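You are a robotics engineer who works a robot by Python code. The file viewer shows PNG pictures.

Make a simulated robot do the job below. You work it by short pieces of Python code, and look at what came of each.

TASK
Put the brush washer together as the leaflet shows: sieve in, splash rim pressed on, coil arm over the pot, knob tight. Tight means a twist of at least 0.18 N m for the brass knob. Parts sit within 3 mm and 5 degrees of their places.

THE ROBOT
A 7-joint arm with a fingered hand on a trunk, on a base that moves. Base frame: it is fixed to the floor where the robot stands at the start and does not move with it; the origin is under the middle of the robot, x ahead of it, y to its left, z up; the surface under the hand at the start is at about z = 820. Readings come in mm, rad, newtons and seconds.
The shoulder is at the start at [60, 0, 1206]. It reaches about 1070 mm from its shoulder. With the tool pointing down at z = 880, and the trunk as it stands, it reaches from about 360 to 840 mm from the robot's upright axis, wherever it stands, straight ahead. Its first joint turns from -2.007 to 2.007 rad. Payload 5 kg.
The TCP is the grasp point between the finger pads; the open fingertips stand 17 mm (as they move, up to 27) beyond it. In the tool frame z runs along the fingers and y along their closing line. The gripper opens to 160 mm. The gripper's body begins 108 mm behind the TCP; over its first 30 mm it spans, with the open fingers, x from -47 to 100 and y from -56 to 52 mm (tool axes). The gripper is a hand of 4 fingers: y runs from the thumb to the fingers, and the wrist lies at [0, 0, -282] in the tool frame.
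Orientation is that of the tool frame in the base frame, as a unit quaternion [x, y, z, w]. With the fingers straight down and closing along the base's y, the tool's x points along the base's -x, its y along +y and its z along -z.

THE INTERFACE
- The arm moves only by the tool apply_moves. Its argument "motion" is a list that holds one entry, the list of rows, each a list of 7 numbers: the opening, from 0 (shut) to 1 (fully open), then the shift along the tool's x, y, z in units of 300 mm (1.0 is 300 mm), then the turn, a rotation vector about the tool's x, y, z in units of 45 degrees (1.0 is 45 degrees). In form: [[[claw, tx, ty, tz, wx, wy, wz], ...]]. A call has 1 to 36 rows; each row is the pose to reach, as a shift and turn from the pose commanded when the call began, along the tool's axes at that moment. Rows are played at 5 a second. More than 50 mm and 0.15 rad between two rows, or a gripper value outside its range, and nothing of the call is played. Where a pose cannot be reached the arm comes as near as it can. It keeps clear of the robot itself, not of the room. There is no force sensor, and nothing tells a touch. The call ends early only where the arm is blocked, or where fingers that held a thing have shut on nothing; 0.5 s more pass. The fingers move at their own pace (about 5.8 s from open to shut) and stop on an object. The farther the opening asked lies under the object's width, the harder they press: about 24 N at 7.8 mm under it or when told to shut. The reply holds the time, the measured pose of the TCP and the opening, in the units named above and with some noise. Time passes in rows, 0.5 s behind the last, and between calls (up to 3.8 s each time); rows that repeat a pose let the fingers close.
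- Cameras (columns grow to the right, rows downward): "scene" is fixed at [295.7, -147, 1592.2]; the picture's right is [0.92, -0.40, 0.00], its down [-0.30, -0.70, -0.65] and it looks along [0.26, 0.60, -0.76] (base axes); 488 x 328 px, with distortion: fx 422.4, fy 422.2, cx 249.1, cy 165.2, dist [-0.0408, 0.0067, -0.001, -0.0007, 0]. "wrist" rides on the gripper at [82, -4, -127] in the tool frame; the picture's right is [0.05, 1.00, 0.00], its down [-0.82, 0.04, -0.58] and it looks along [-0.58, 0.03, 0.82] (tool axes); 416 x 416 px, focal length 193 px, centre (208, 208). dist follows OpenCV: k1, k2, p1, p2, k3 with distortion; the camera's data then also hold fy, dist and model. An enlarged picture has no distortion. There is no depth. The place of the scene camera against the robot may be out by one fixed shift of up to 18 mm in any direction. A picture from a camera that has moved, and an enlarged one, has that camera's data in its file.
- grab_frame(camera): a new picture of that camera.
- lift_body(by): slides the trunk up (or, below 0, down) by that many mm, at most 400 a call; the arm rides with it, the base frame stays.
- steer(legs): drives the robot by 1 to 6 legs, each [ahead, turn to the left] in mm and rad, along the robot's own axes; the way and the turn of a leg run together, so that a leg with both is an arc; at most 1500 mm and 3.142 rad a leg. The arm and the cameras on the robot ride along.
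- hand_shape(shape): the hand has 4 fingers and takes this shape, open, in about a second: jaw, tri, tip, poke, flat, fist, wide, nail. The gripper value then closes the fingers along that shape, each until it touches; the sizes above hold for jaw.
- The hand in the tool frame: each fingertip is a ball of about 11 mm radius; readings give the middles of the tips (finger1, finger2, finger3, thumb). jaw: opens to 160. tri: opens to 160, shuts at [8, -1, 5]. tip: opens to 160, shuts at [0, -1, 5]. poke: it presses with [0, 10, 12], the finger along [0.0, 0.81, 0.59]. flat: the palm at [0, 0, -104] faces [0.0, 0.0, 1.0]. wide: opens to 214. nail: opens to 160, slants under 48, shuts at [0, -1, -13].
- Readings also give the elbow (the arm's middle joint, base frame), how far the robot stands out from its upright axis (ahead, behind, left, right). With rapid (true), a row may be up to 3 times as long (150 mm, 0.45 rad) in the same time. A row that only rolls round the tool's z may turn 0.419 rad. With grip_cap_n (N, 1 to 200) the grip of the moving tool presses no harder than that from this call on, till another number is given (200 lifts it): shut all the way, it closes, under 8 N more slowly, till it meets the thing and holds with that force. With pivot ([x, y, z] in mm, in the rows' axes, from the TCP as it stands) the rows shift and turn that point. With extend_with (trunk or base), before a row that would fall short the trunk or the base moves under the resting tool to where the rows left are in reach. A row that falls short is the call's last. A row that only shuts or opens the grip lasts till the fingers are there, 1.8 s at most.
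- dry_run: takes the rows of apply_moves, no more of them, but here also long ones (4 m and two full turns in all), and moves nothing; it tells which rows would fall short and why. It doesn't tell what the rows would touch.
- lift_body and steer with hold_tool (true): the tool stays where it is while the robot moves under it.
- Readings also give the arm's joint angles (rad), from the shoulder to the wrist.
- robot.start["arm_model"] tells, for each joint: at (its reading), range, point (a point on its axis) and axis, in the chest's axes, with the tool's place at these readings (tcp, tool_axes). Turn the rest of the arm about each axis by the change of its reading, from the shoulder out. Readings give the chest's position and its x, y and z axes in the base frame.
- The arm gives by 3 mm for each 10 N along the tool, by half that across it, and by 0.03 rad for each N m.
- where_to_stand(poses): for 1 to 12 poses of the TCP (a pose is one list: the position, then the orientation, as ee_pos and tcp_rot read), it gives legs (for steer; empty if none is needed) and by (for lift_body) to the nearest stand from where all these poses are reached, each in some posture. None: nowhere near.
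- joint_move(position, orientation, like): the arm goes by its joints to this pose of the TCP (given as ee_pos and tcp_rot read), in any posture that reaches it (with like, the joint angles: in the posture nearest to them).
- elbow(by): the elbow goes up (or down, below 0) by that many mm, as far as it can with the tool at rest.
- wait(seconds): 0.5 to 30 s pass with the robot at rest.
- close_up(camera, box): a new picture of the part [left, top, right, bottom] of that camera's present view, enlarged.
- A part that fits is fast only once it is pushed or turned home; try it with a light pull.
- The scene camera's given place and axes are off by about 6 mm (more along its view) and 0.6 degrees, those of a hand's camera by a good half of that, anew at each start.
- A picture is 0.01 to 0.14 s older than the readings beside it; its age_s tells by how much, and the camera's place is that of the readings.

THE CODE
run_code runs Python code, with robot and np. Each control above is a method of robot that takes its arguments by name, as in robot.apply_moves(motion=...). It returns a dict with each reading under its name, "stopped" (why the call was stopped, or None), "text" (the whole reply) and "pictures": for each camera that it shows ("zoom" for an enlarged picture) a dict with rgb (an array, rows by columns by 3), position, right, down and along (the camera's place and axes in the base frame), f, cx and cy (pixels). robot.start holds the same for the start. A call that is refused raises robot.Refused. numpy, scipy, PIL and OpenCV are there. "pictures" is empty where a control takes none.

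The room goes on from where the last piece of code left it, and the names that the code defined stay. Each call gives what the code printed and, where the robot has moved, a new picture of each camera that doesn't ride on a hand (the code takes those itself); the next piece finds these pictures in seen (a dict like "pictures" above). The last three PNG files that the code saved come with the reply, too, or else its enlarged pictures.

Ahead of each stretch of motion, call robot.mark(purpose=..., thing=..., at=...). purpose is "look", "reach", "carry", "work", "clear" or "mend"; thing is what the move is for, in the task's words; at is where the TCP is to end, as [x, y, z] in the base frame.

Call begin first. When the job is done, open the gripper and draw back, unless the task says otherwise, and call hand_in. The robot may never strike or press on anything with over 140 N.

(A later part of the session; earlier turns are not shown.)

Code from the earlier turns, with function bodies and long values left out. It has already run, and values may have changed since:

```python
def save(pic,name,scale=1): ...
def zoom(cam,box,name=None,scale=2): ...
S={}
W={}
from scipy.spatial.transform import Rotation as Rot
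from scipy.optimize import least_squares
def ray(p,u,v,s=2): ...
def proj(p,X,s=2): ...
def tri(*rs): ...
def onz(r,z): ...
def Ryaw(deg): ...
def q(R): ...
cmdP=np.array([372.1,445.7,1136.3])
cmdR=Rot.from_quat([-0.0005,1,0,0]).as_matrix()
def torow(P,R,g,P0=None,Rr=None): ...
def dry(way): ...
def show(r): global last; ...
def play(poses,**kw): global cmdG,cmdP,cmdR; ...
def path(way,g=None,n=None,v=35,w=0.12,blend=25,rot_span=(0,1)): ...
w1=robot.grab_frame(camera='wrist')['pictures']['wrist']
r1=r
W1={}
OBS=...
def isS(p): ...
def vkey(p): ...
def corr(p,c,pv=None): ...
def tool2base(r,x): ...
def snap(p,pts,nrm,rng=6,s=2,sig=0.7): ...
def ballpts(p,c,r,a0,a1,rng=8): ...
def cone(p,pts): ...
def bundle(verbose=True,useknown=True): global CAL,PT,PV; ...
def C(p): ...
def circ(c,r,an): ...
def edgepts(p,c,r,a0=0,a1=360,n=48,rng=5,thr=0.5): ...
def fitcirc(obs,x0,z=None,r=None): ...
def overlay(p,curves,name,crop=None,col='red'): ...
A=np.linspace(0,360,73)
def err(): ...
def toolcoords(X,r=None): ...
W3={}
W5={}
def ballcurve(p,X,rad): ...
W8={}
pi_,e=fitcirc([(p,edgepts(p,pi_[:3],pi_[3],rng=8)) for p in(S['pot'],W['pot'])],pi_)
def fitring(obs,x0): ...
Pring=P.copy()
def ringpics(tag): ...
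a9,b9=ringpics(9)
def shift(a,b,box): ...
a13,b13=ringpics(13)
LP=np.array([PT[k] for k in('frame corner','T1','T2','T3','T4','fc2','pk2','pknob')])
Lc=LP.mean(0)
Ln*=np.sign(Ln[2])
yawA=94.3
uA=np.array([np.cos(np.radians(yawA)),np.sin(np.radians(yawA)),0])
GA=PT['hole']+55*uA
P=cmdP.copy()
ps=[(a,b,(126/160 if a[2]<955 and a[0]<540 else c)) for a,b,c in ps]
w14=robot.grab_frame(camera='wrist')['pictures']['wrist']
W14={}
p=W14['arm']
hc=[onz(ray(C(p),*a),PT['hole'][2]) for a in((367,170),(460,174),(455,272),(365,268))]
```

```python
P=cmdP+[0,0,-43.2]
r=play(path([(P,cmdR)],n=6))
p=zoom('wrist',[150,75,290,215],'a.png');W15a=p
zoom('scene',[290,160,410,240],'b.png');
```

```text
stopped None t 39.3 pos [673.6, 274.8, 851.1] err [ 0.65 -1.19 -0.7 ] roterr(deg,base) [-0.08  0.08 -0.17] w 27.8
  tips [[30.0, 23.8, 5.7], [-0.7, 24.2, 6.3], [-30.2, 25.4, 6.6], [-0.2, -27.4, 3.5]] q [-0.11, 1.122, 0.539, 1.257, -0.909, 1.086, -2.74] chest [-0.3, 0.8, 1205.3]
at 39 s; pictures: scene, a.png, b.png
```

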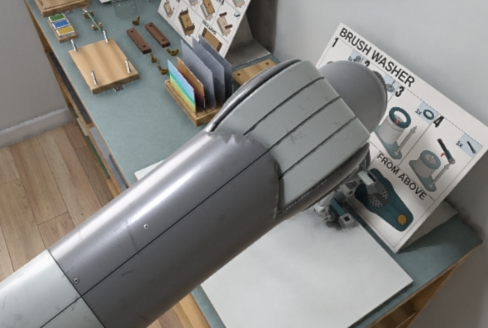

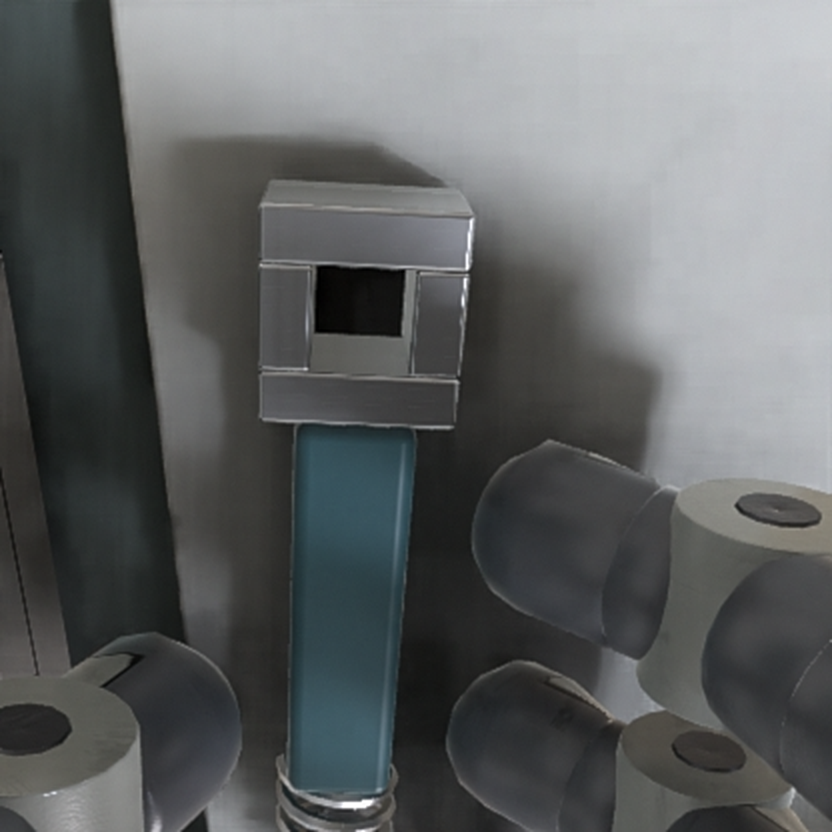

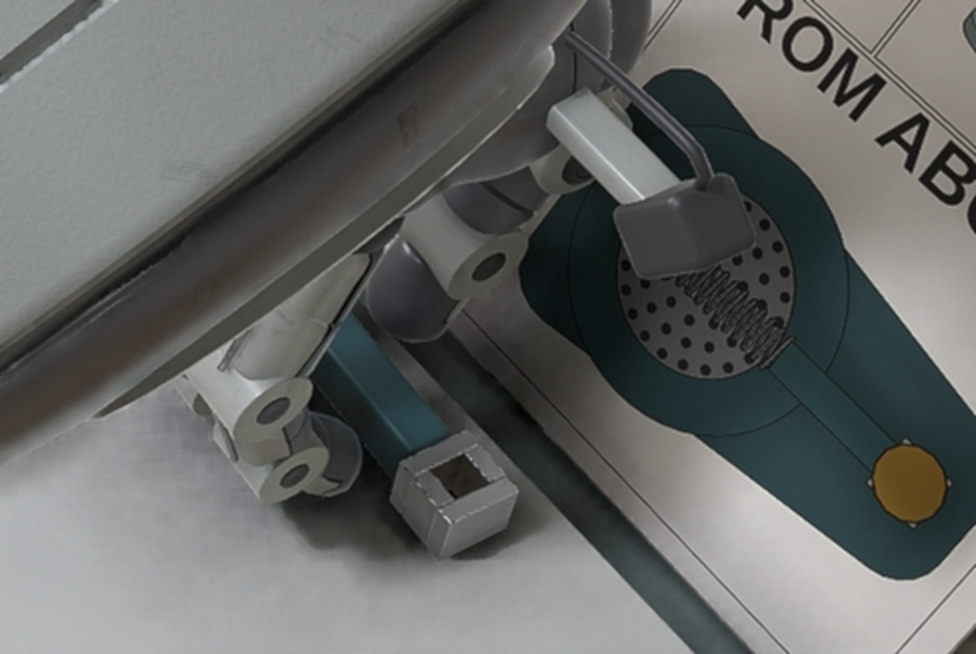

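```python
r15=play([(cmdP,cmdR,0.0)]*2,grip_cap_n=18)
W15=zoom('wrist',[150,75,290,215],'a.png')
w15=robot.grab_frame(camera='wrist')['pictures']['wrist'];save(w15,'c.png',2)
zoom('scene',[290,160,410,240],'b.png');
```

```text
stopped None t 41.0 pos [673.6, 274.7, 851.6] err [ 0.65 -1.29 -0.2 ] roterr(deg,base) [-0.08  0.08 -0.17] w 9.7
  tips [[29.5, 13.1, 6.1], [-0.6, 13.3, 7.3], [-30.4, 15.0, 5.9], [-1.2, -17.8, 4.8]] q [-0.11, 1.121, 0.541, 1.258, -0.909, 1.086, -2.738] chest [-0.4, 0.7, 1205.3]
at 41 s; pictures: scene, a.png, c.png, b.png
```

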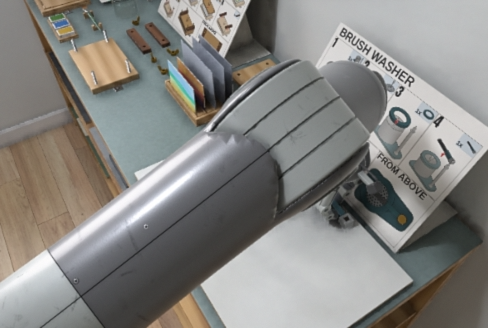

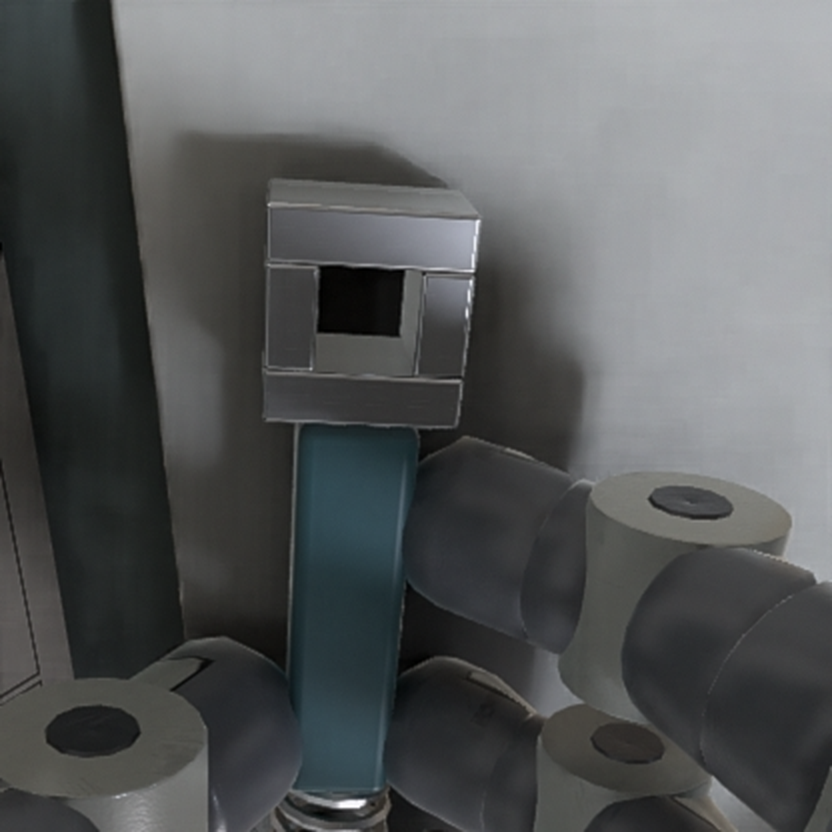

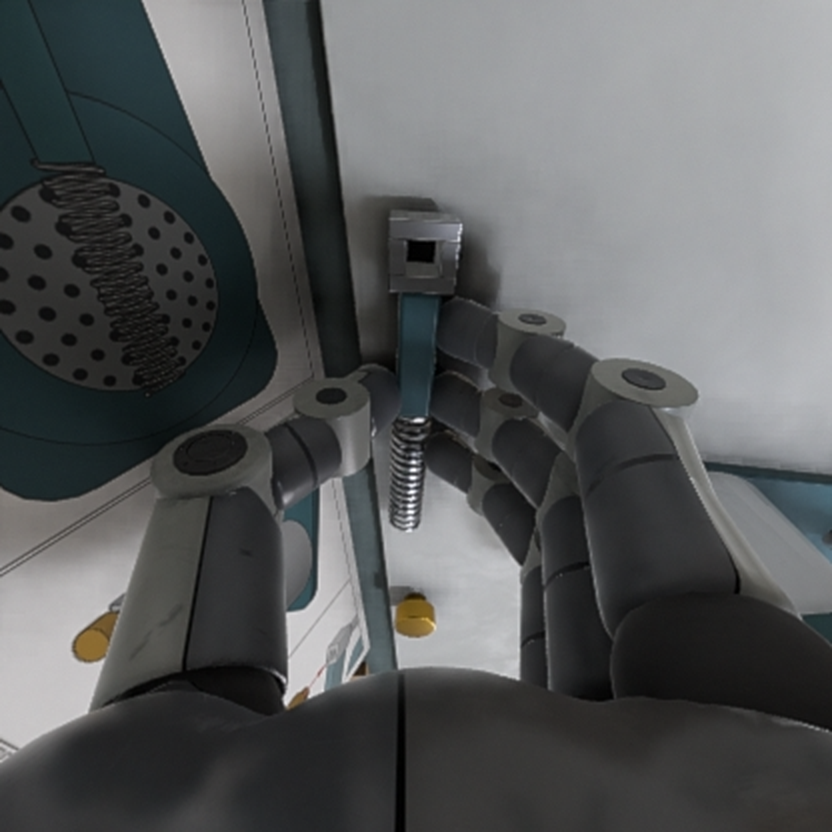

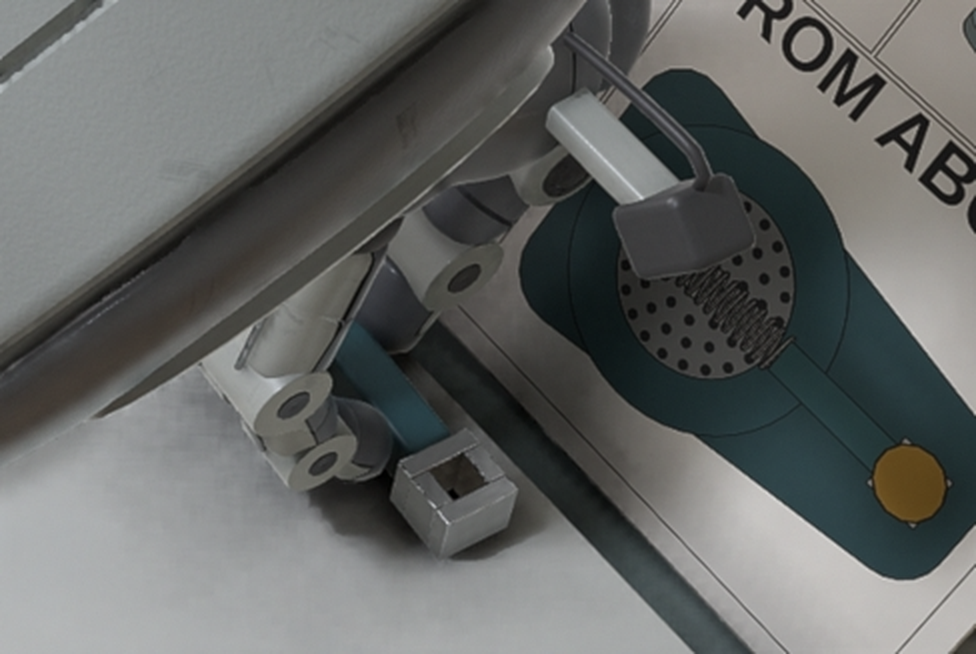

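```python
pi_,e=fitcirc([(p,edgepts(p,pi_[:3],pi_[3],rng=8)) for p in(S['pot'],W['pot'])],pi_);POT=pi_[:3].copy()
ST=PT['stud top'].copy();yawP=np.degrees(np.arctan2(*(POT-ST)[[1,0]]));print(POT,ST,yawP)
Rp=Ryaw(yawP)
tgt=ST+[0,0,8]-Rp@np.array([54.5,-1.5,18])
robot.mark(purpose='carry',thing='coil arm',at=[tgt[0],tgt[1],1000])
ps=path([cmdP+[-6,0,110],[610,300,1045],tgt+[0,0,14],(tgt-[0.7,-0.8,-0.4],Rp)],v=34,blend=45,w=0.14,rot_span=(0.15,0.92))
print(len(ps))
r16=play(ps)
W16=zoom('wrist',[170,85,250,165],'a.png')
W16b=zoom('wrist',[120,90,300,270],'c.png')
w16=robot.grab_frame(camera='wrist')['pictures']['wrist']
S16=zoom('scene',[175,138,256,192],'b.png')
```

```text
[524.85 351.24 923.39] [ 425.6   336.25 1008.02] 8.589925470106934
21
stopped None t 45.6 pos [478.3, 346.4, 1033.7] err [-0.26 -0.27 -0.72] roterr(deg,base) [-0.03  0.34  0.13] w 9.8
  tips [[29.5, 13.1, 6.1], [0.3, 14.2, 6.3], [-30.4, 15.0, 5.9], [-1.2, -17.8, 4.8]] q [-0.351, 0.513, 0.429, 1.77, -0.545, 1.073, -1.121] chest [-0.3, 0.8, 1205.3]
at 46 s; pictures: scene, a.png, c.png, b.png
```

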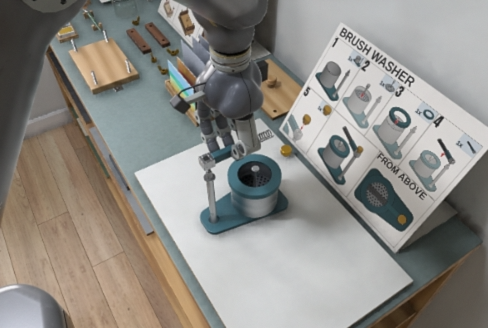

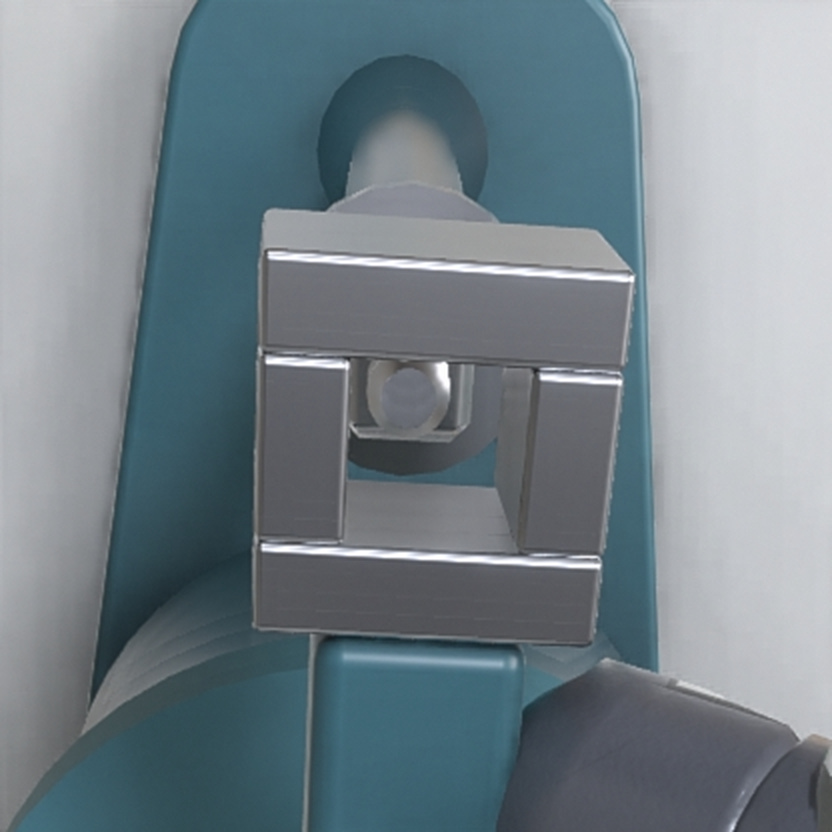

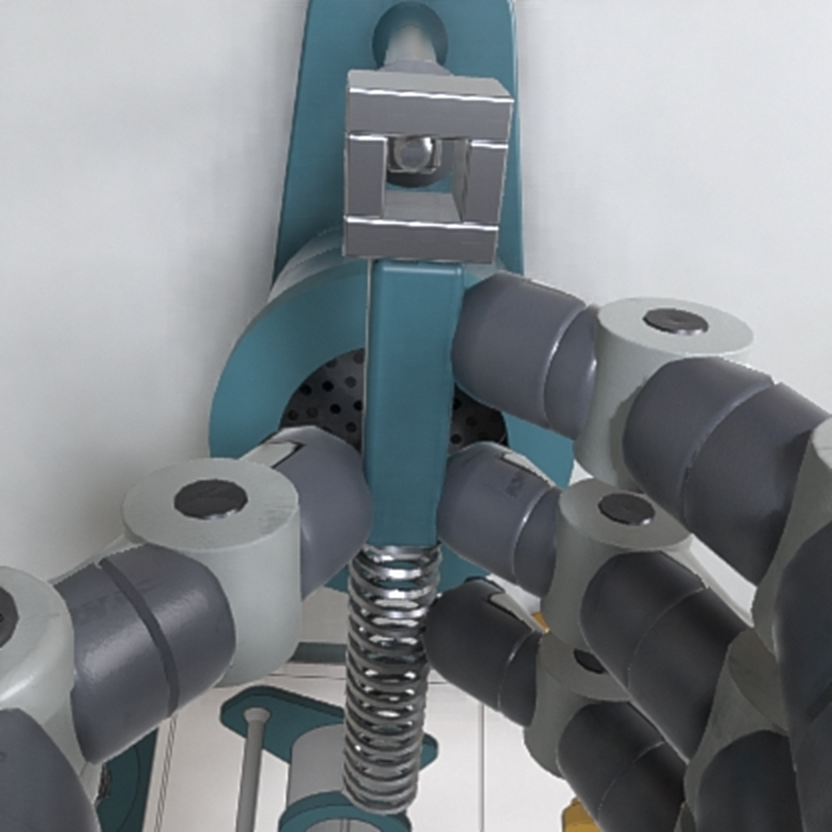

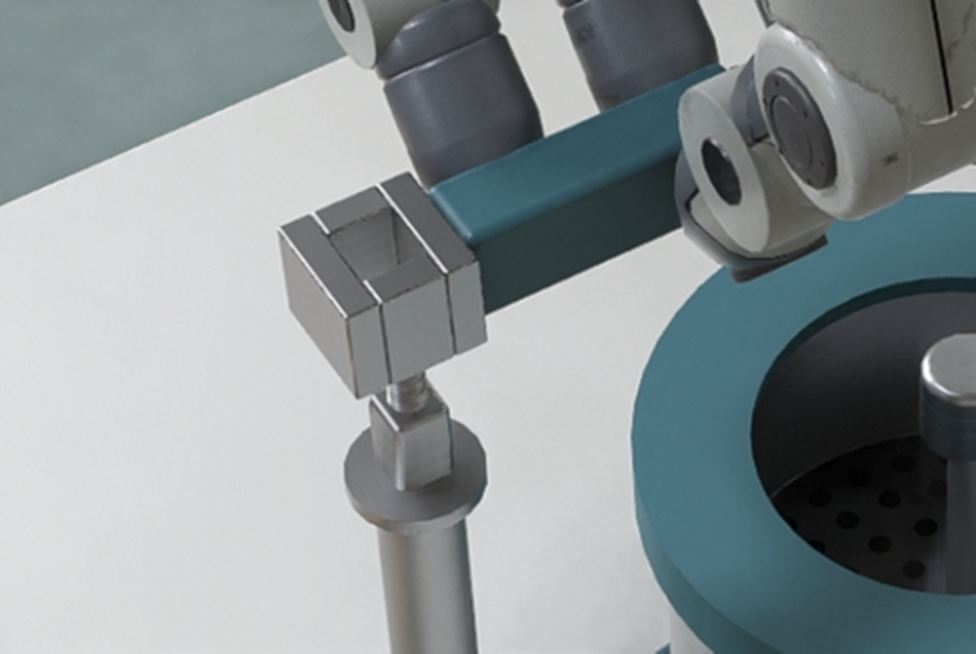

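```python
OBS['stud top'].append((W16,409,398));OBS['post foot'].append((W16,402.5,149));OBS['T2'].append((W16b,483,681))
bundle(False);ST=PT['stud top'].copy();print(ST,PV[vkey(W16)],proj(C(W16),ST),proj(C(S['stud']),ST))
h=10.9;k=5.4;H=17.6
def fitpose(ob,x0):
    def f(x):
        R_=Rot.from_euler('xyz',x[3:],degrees=True).as_matrix()
        return np.concatenate([(proj(p,x[:3]+R_@np.array(X,float))[0]-uv)*w_ for p,X,uv,w_ in ob])
    s=least_squares(f,np.array(x0,float),loss='soft_l1',f_scale=2);return s.x,np.round(s.fun,1)
cw,cs,cb=C(W16),C(S16),C(W16b)
ob=[(cw,(-h,-h,H),(262,249),1),(cw,(-h,h,H),(636,273),1),(cw,(h,h,H),(595,646),1),(cw,(h,-h,H),(252,629),1),(cw,(-h,-h,0),(265,209),1),(cw,(-h,h,0),(597,229),1),
(cw,(-k,-k,H),(351,357),1),(cw,(-k,k,H),(534,367),1),(cw,(k,k,H),(519,553),1),(cw,(k,-k,H),(344,542),1),(cw,(k,-k,0),(347,479),.5),(cw,(k,k,0),(495,487),1),
(cs,(-h,h,H),(277,227),1),(cs,(-h,-h,H),(347,319),1),(cs,(h,-h,H),(479,260),1),(cs,(h,h,H),(410,171),1),(cs,(-h,-h,0),(357,399),1),(cs,(h,-h,0),(487,341),1),(cs,(-h,h,0),(289,308),1),
(cb,(62,0,16.7),(400,546),.5),(cb,(135,0,8),(380,790),.2)]
xb,f_=fitpose(ob,[425,336,1016,0,0,8]);print(xb,f_)
# post: collar and shank
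col,e=fitcirc([(S['stud'],[(410,328),(553,322),(483,381),(428,292)]),(W3['stud'],[(125,435),(200,372),(390,530),(300,631)]),(W8['stud'],[(172,230),(688,160),(400,529)])],[425,336,982,12]);print('collar',col,e)
def square(c,hw,yaw): 
    R_=Rot.from_euler('z',yaw,degrees=True).as_matrix();return np.array(c)+np.array([[-1,-1,0],[1,-1,0],[1,1,0],[-1,1,0],[-1,-1,0]])*hw@R_.T
cv_=[circ(col[:3],col[3],A),square(np.r_[ST[:2],col[2]],5,yawP),square(np.r_[ST[:2],col[2]+16],5,yawP),circ(ST,3,A)]
overlay(W3['stud'],cv_,'a.png');overlay(W16,cv_,'b.png');overlay(S16,cv_,'c.png')
```

```text
cal [-3.89  3.61 -2.73  0.26  0.49  0.15  0.2  -1.01 -2.24  0.3  -0.06 -0.11] 
sd [1.41 1.32 1.87 0.07 0.09 0.08 0.39 0.83 1.19 0.05 0.07 0.09] pt sd [0.35 0.36 1.41 0.35 0.41 1.46 0.32 0.29 1.41]
[ 425.98  336.29 1008.3 ] [ 0.64 -0.86 -0.3  -0.07 -0.01  0.02] [[410.05 396.31]] [[470.45 219.3 ]]
[ 424.19  336.7  1017.74   -2.18   -0.26    8.13] [-0.6 -0.4  0.2 -1.8 -1.8 -0.1  2.1  0.6  0.8  0.3  2.2  0.8  1.4  0.5
 -0.8  0.8 -2.7  0.9  0.2  3.1 -3.6 -0.7 -0.9 -1.1 -1.3  0.6 -2.   0.7
 -1.2 -0.3 -3.  -1.4 -0.1  1.9  0.3  0.2 -0.4  1.   0.1  0.9  0.3 -1. ]
collar [425.97 336.27 983.3   10.92] 0.04
at 46 s; pictures: a.png, b.png, c.png
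```

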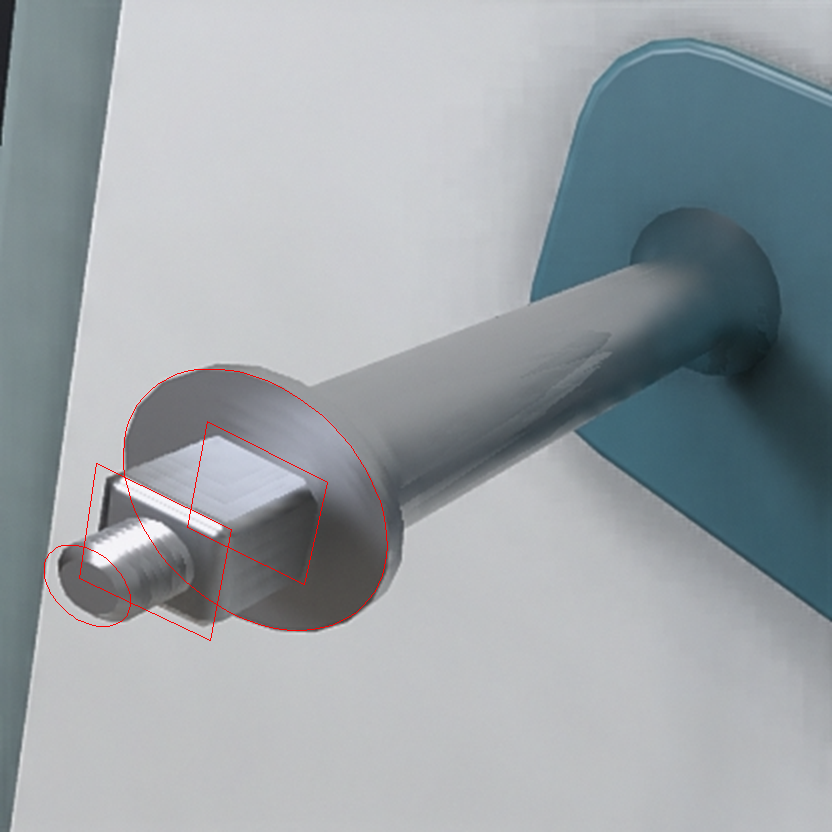

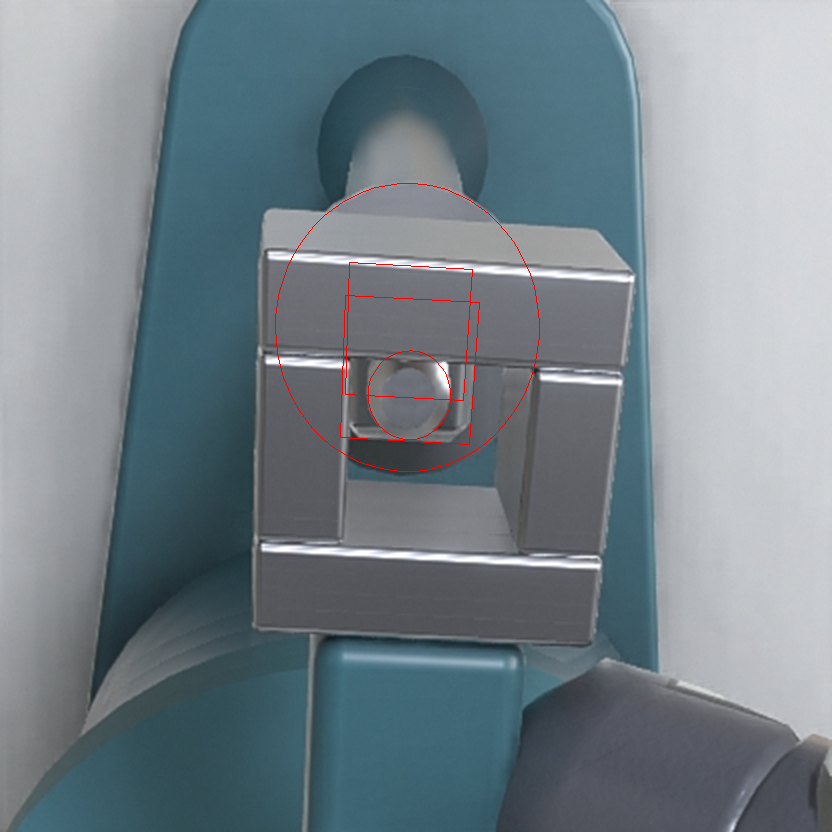

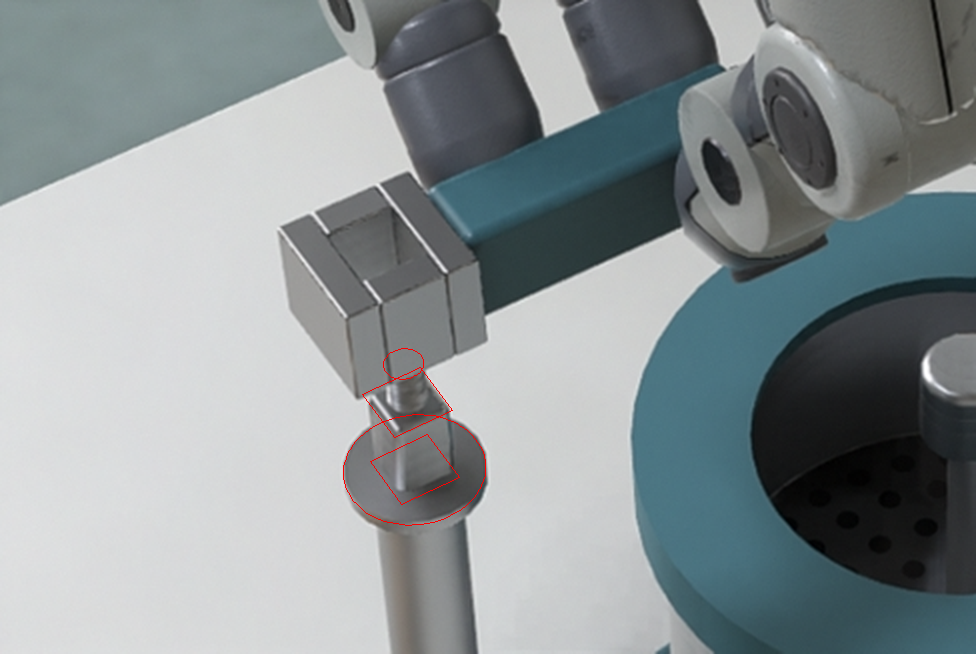

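```python
def corrected(xb,target,yaw):
    Rb=Rot.from_euler('xyz',xb[3:],degrees=True).as_matrix();dR=Rot.from_euler('z',yaw,degrees=True).as_matrix()@Rb.T
    tcp=np.array(last['ee_pos'])
    return cmdP+(np.array(target)+dR@(tcp-xb[:3])-tcp),dR@cmdR
P,Rn=corrected(xb,np.r_[ST[:2],1001],8.6)
print(P-cmdP)
d=P-cmdP;P0=cmdP.copy()
r17=play([(np.r_[P[:2],P0[2]+d[2]*f],Rn,0.0) for f in(0.1,0.35,0.65,0.9,1)])
W17=zoom('wrist',[170,85,250,165],'a.png')
S17=zoom('scene',[175,138,256,192],'b.png')
```

```text
[  1.87  -0.55 -16.93]
stopped None t 47.0 pos [480.3, 346.2, 1015.9] err [-0.13  0.08 -1.59] roterr(deg,base) [-0.    0.28 -0.11] w 10.2
  tips [[29.5, 13.1, 6.1], [0.3, 14.2, 6.3], [-30.4, 15.0, 5.9], [-1.2, -17.8, 4.8]] q [-0.319, 0.536, 0.442, 1.792, -0.508, 1.0, -1.133] chest [-0.3, 0.7, 1205.3]
at 47 s; pictures: scene, a.png, b.png
```

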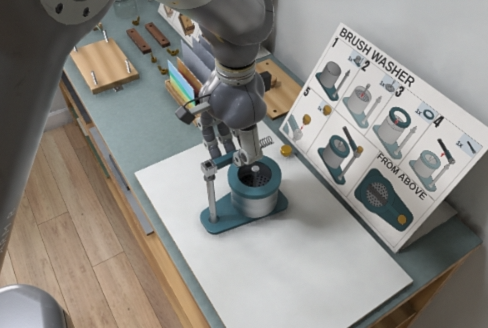

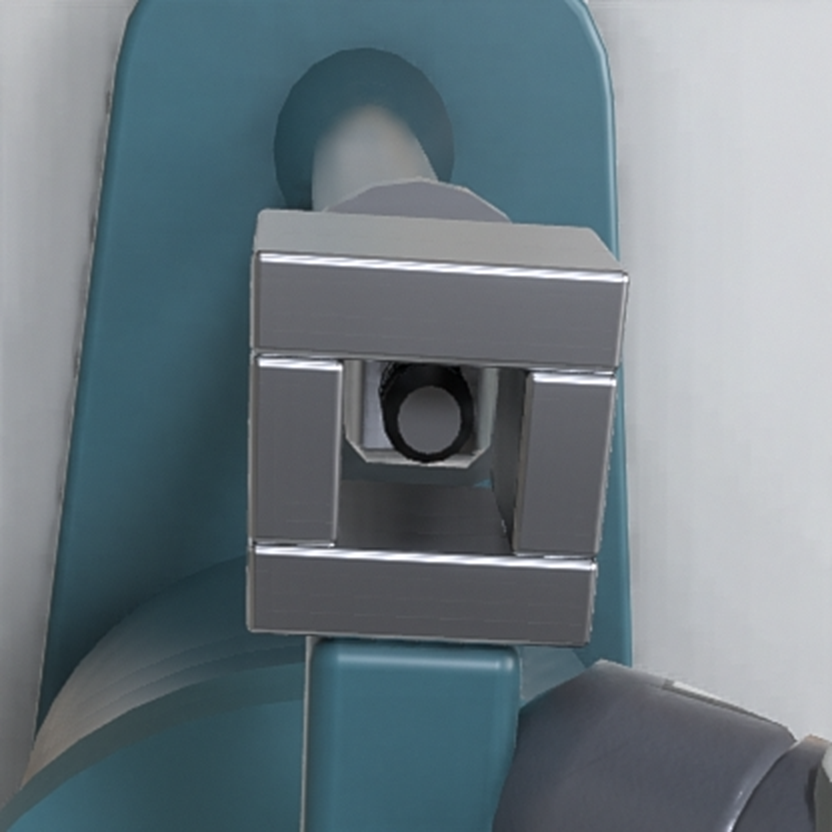

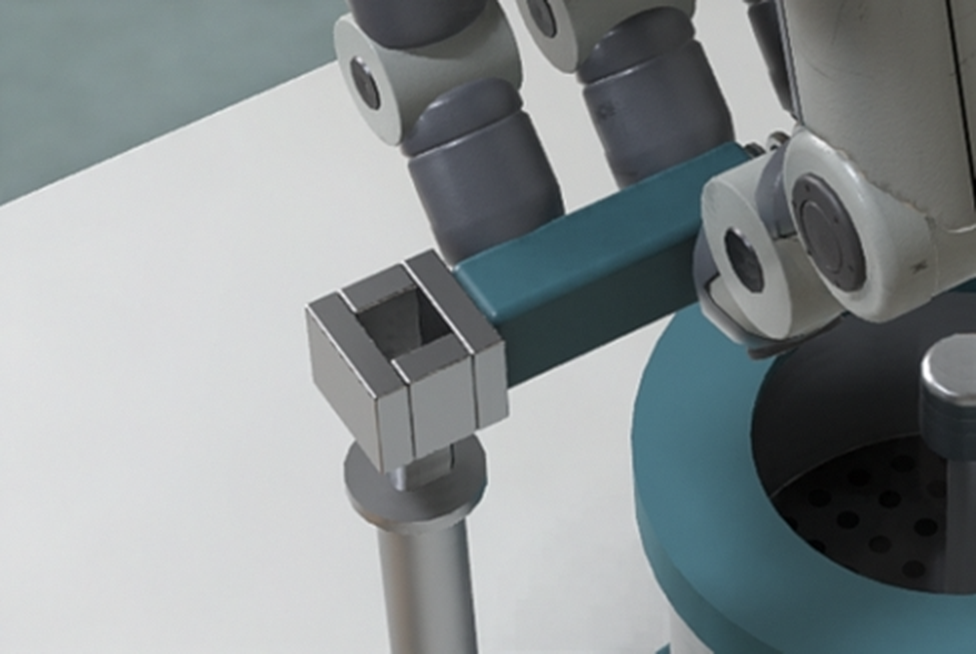

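```python
def anchored(p,X,uv):
    pc=corr(p,CAL);o,d=ray(pc,*uv);Y=o+d*np.dot(X-o,d);pc['position']=o+(X-Y);return pc
cw=anchored(W17,ST,(428,420));print(cw['position']-corr(W17,CAL)['position'],proj(cw,PT['post foot']));cs=C(S17)
ob=[(cw,(-h,-h,H),(256,251),1),(cw,(-h,h,H),(630,272),1),(cw,(h,h,H),(589,645),1),(cw,(h,-h,H),(246,631),1),(cw,(-h,-h,0),(258,209),1),(cw,(-h,h,0),(590,227),1),
(cw,(-k,-k,H),(344,359),1),(cw,(-k,k,H),(527,368),1),(cw,(k,k,H),(513,554),1),(cw,(k,-k,H),(337,544),1),(cw,(k,k,0),(488,486),1),
(cs,(-h,h,H),(305,304),1),(cs,(-h,-h,H),(376,398),1),(cs,(h,-h,H),(504,341),1),(cs,(h,h,H),(434,249),1),(cs,(-h,-h,0),(384,475),1),(cs,(h,-h,0),(509,416),1),(cs,(-h,h,0),(313,379),1)]
xb,f_=fitpose(ob,[425,336,1001,0,0,8]);print(xb,xb[:3]-ST,f_)
```

```text
[0.73 0.48 0.18] [[362.09 148.07]]
[ 426.36  335.93 1000.12   -0.27    0.22    8.75] [ 0.38 -0.36 -8.18] [-3.8 -1.7  1.2 -1.4  0.1  3.4  0.9  2.6 -1.6 -1.   3.2  0.3  0.7 -0.1
  0.5  0.5 -1.8  2.1  0.4  4.1  0.2  0.  -1.4  2.6 -2.   3.  -0.5  0.1
 -2.3 -0.5 -1.5  2.3  0.6  1.6  0.1  4.3]
at 47 s; pictures: none, as the robot has not moved
```

```python
Parm=cmdP+[-0.3,0.3,0]
r18=play([(Parm+[0,0,-dz],cmdR,0.0) for dz in(0.5,2,4,6)])
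W18=zoom('wrist',[170,85,250,165],'a.png')
S18=zoom('scene',[175,138,256,192],'b.png')
print(shift(W17,W18,[240,520,620,700]),shift(S17,S18,[300,240,520,420]))
```

```text
stopped None t 48.0 pos [481.2, 345.2, 1011.3] err [ 1.07 -1.22 -0.19] roterr(deg,base) [-0.    0.28 -0.11] w 10.2
  tips [[29.5, 13.1, 6.1], [0.3, 14.2, 6.3], [-30.4, 15.0, 5.9], [-1.2, -17.8, 4.8]] q [-0.323, 0.545, 0.438, 1.794, -0.51, 0.988, -1.124] chest [-0.3, 0.7, 1205.3]
(array([-2.68,  0.44]), 0.977) (array([-0.8 , 20.87]), 0.992)
at 48 s; pictures: scene, a.png, b.png
```

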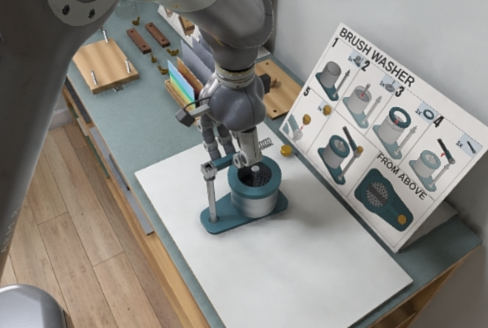

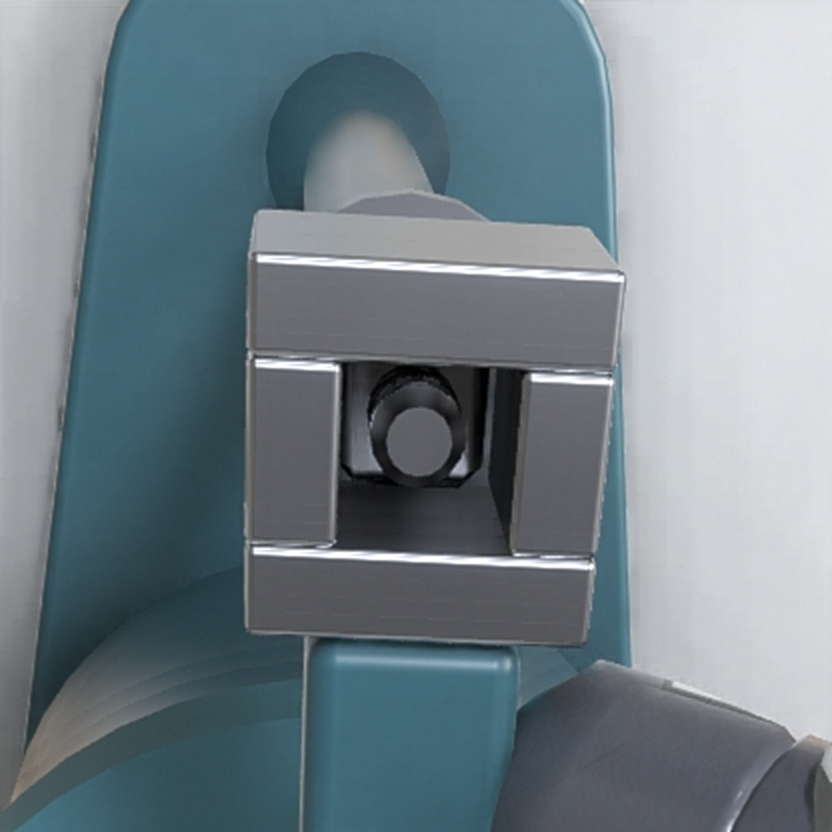

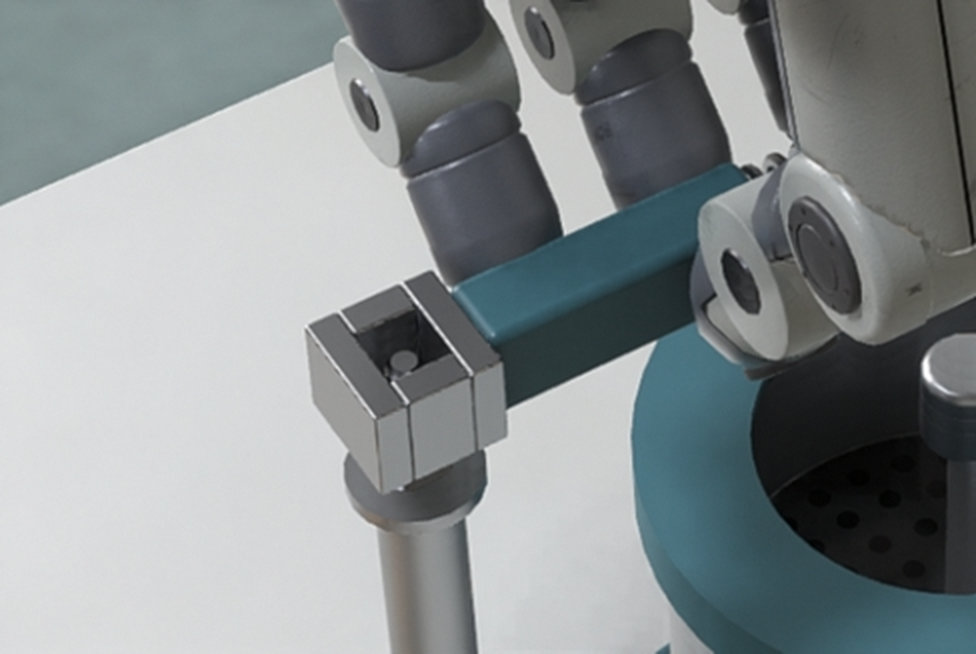

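```python
r19=play([(Parm+[0.1,-0.15,-dz],cmdR,0.0) for dz in(9,12.5,15.5,17.2,18)])
W19=zoom('wrist',[170,85,250,165],'a.png')
S19=zoom('scene',[175,138,256,192],'b.png')
print(shift(W17,W19,[240,560,620,700]))
def blockcurves(z): 
    return [square(np.r_[ST[:2],z],h,8.6),square(np.r_[ST[:2],z+H],h,8.6),np.array([np.r_[ST[:2],z]+Rot.from_euler('z',8.6,degrees=True).apply([s_,-7,0]) for s_ in(11,62)])]
overlay(S19,blockcurves(983.3),'c.png')
```

```text
stopped None t 49.2 pos [480.6, 345.8, 999.8] err [ 0.37 -0.47  0.31] roterr(deg,base) [-0.    0.28 -0.11] w 10.3
  tips [[29.5, 13.1, 6.1], [0.3, 14.2, 6.3], [-30.4, 15.0, 5.9], [-1.2, -17.8, 4.8]] q [-0.326, 0.56, 0.433, 1.803, -0.511, 0.962, -1.11] chest [-0.4, 0.7, 1205.3]
(array([-2.15,  3.61]), 0.964)
at 49 s; pictures: scene, a.png, b.png, c.png
```

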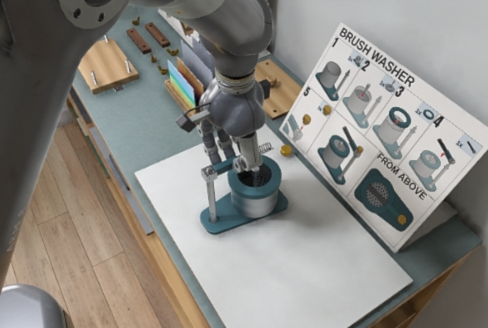

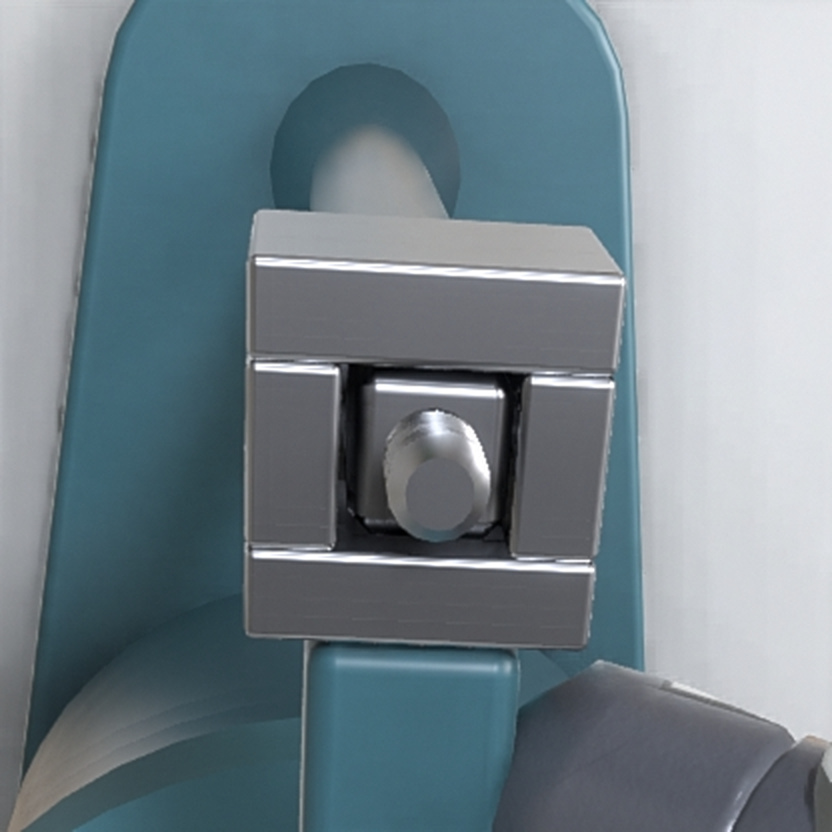

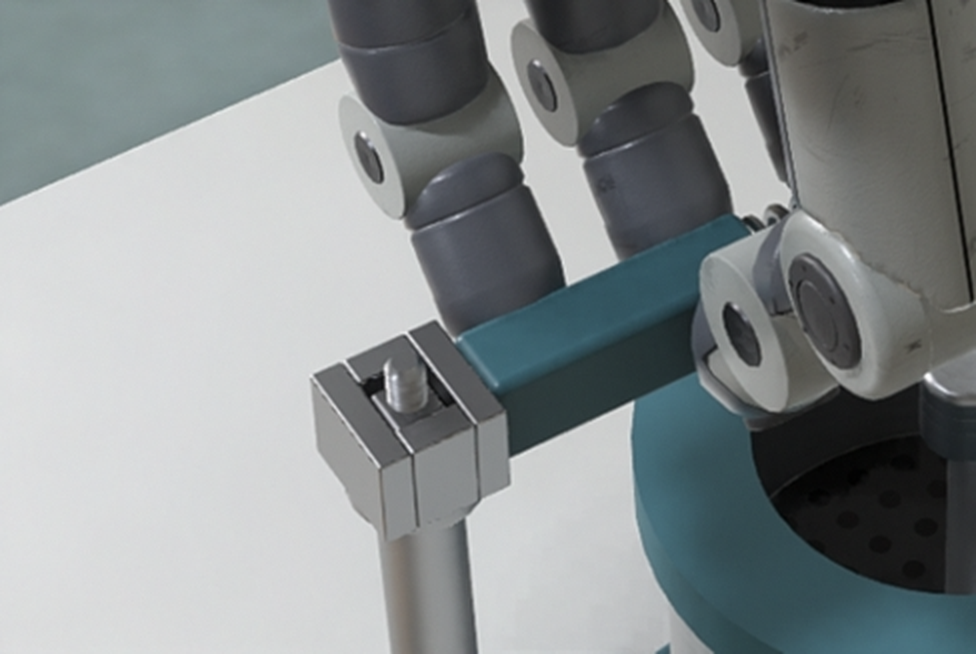

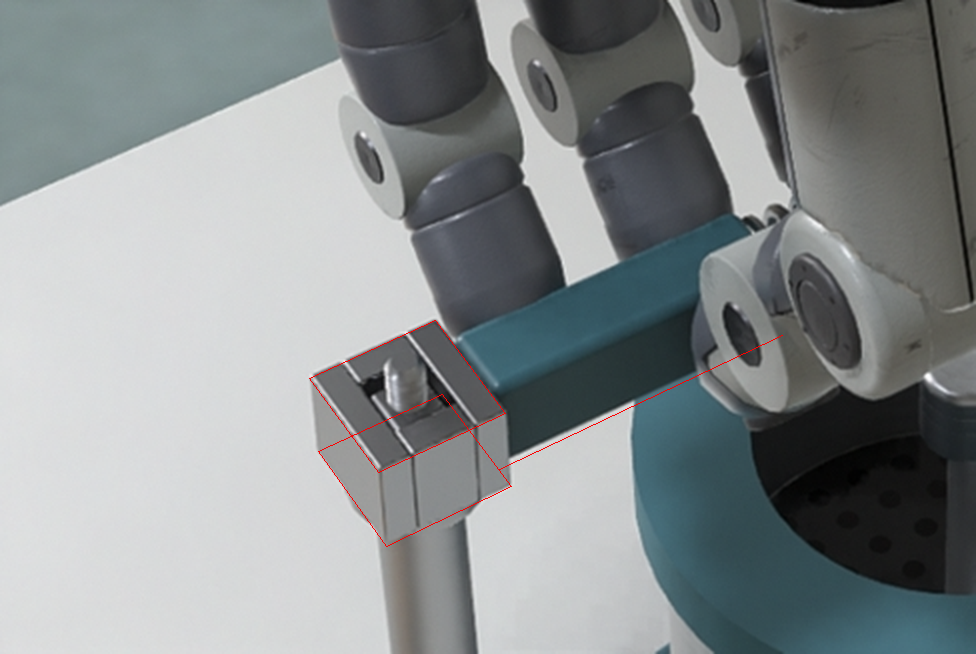

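```python
robot.mark(purpose='clear',thing='coil arm',at=[485,348,1052])
P=cmdP.copy()
r=play([(P,cmdR,32/160)]+path([P+[0,0,28],(P+[5,2,53],Ryaw(8))],g=32/160,n=5,blend=10))
r=robot.hand_shape(shape='tip');show(r);cmdG=1.0
KN=PT['knob top'].copy();print(KN)
robot.mark(purpose='reach',thing='brass knob',at=[KN[0],KN[1]+1,853.5])
ps=path([[635,445,1050],([KN[0]-0.8,KN[1]+1.8,895],Ryaw(8))],g=42/160,blend=60,n=20)
r20=play(ps)
w20=robot.grab_frame(camera='wrist')['pictures']['wrist'];save(w20,'a.png',2)
W20=zoom('wrist',[160,125,260,225],'b.png')
S20=zoom('scene',[185,120,320,210],'c.png')
```

```text
stopped None t 51.7 pos [485.2, 347.9, 1051.5] err [-0.03 -0.37 -0.99] roterr(deg,base) [0.2  0.36 0.15] w 31.0
  tips [[30.1, 25.9, 6.4], [0.4, 25.9, 6.6], [-30.2, 25.6, 6.7], [0.4, -28.6, 4.6]] q [-0.346, 0.499, 0.433, 1.738, -0.546, 1.122, -1.145] chest [-0.4, 0.7, 1205.3]
stopped None t 52.6 pos [485.1, 347.7, 1051.3] err [-0.13 -0.57 -1.19] roterr(deg,base) [0.2  0.36 0.15] w 159.3
  tips [[30.0, 120.5, -11.6], [0.3, 89.3, 7.7], [-29.6, 121.6, -12.1], [0.8, -87.2, 6.1]] q [-0.346, 0.499, 0.433, 1.738, -0.546, 1.122, -1.145] chest [-0.4, 0.7, 1205.3]
[652.55 448.27 852.32]
stopped None t 57.1 pos [652.3, 448.2, 894.6] err [ 0.55 -1.87 -0.4 ] roterr(deg,base) [0.2  0.36 0.15] w 43.4
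  tips [[30.0, 124.2, -15.1], [0.4, 31.5, 5.5], [-30.4, 124.0, -14.0], [0.0, -34.2, 4.0]] q [-0.515, 1.201, 0.325, 0.853, -0.705, 1.333, -1.306] chest [-0.4, 0.8, 1205.3]
at 57 s; pictures: scene, a.png, b.png, c.png
```

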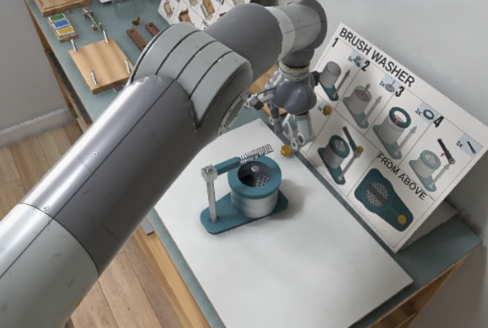

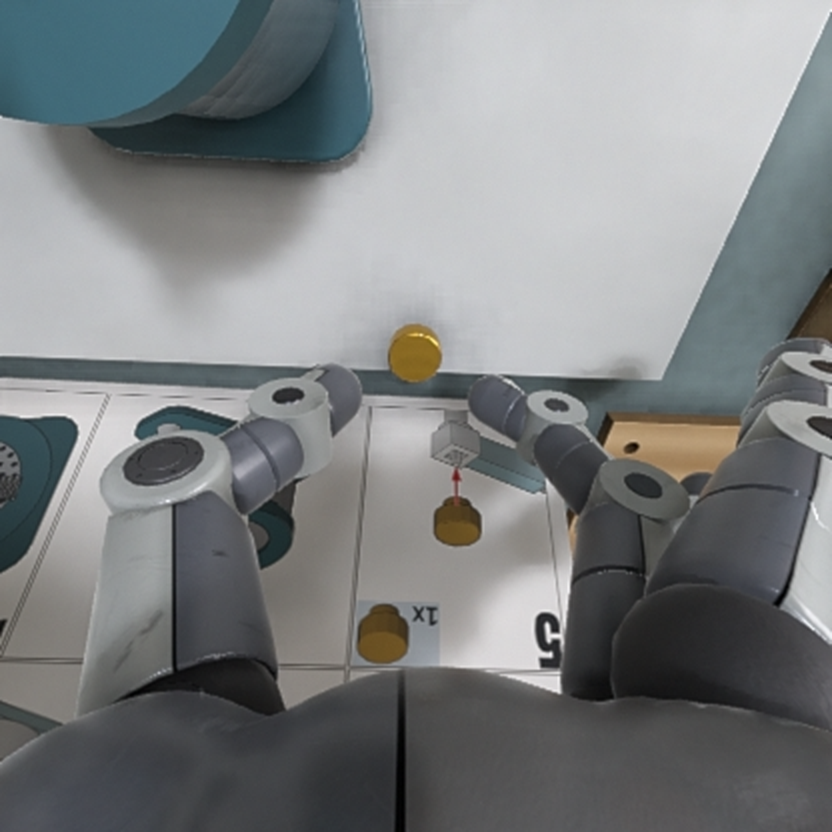

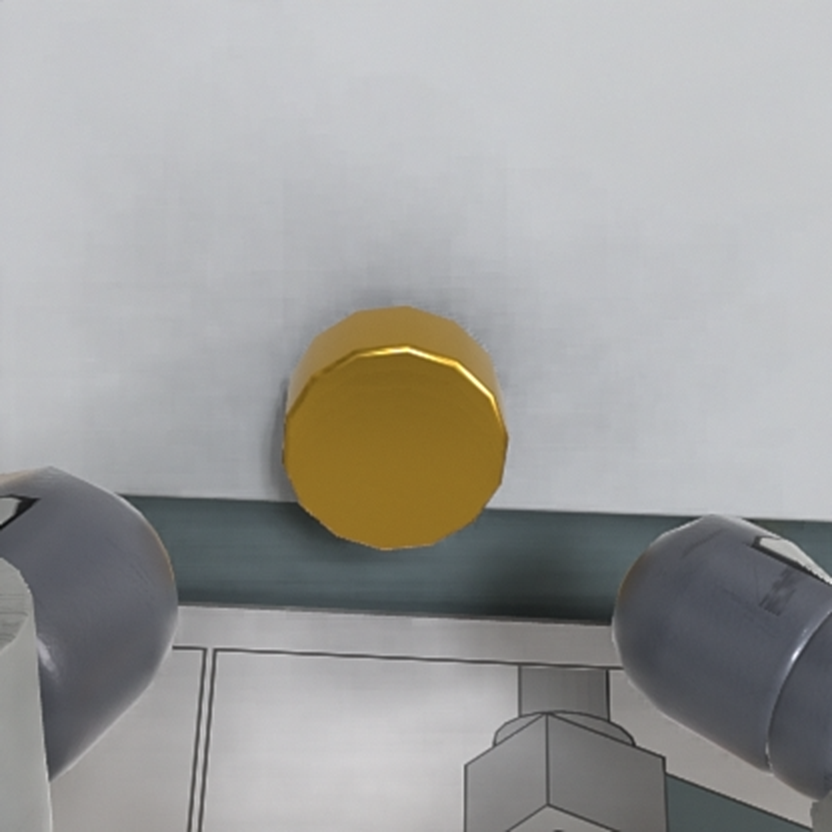

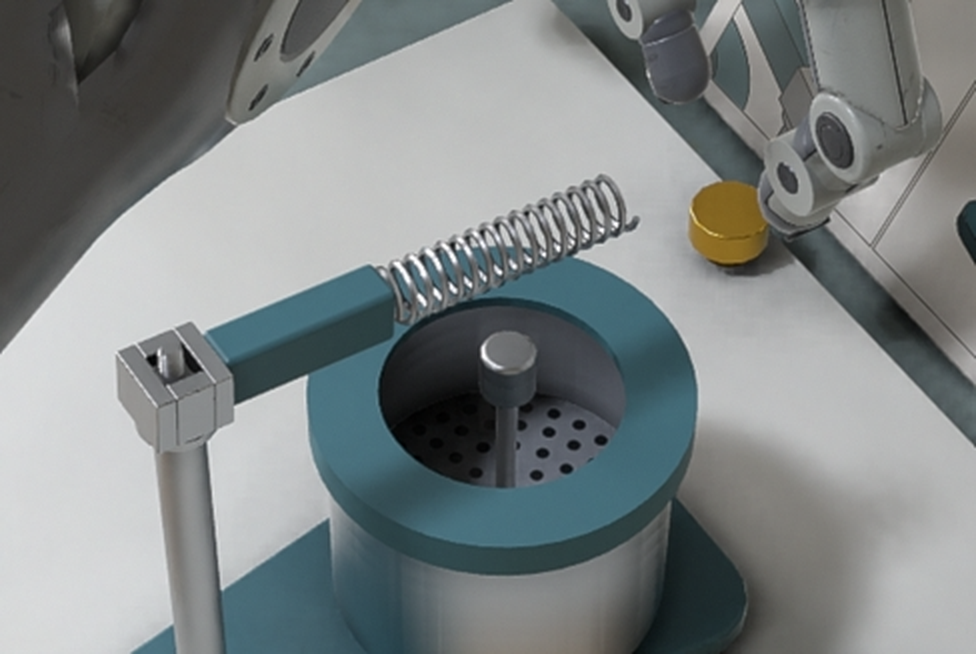

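```python
OBS['knob top'].append((W20,395.5,451));OBS['T2'].append((W20,211,649));OBS['matA'].append((w20,663,379));OBS['woodhole'].append((w20,632,447));OBS['T1'].append((w20,107,395))
bundle(False);KN=PT['knob top'].copy();ST=PT['stud top'].copy();print(KN,ST,PV[vkey(W20)])
kt,e=fitcirc([(W20,[(283,455),(508,438),(388,549),(405,347)]),(S['sieve'],[(709,316),(832,312),(772,270),(765,356)])],[652,448,852,13]);print('knob top',kt,e)
print('head bottom',fitcirc([(W20,[(405,305)]),(S['sieve'],[(765,397)]),(W['sieve'],[(284,637)]),(W3['knob'],[(93,520)])],[652,448,838,13],r=kt[3]))
print('tool coords',toolcoords(onz(ray(corr(W20,CAL),395.5,451),KN[2])),toolcoords(KN),PT['matA'])
S20b=zoom('scene',[195,135,285,195])
Rz=Rot.from_euler('z',8.6,degrees=True)
def armcurves(z=983.3):
    o=np.r_[ST[:2],z];an=np.radians(A)
    return blockcurves(z)+[o+Rz.apply([[11,-7,16.7],[62,-7,16.7],[62,7,16.7],[11,7,16.7]]),o+Rz.apply(np.stack([0*an+135,8*np.cos(an),8+8*np.sin(an)],1))]
overlay(S20b,armcurves(ST[2]-25),'a.png')
overlay(S['sieve'],[circ(KN,13,A),circ(KN-[0,0,13],13,A),circ(KN-[0,0,19.5],7,A)],'b.png')
overlay(W20,[circ(KN,13,A),circ(KN-[0,0,13],13,A),circ(KN-[0,0,19.5],7,A)],'c.png')
```

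```text
cal [-3.17  2.63 -2.92  0.3   0.42  0.11 -0.05 -1.06 -2.18  0.29 -0.02 -0.14] 
sd [1.31 1.23 1.82 0.07 0.09 0.08 0.35 0.82 1.18 0.05 0.07 0.08] pt sd [0.34 0.33 1.4  0.34 0.38 1.45 0.29 0.27 1.4 ]
[652.42 448.31 852.58] [ 426.01  336.16 1008.26] [-0.26 -0.17  0.24  0.03 -0.07  0.03]
knob top [652.48 448.27 852.79  13.24] 0.08
head bottom (array([652.75, 447.72, 840.33,  13.24]), 0.16)
tool coords [-0.63  0.33 42.02] [-0.37 -0.09 42.02] [648.17 589.14 833.06]
at 57 s; pictures: a.png, b.png, c.png
```

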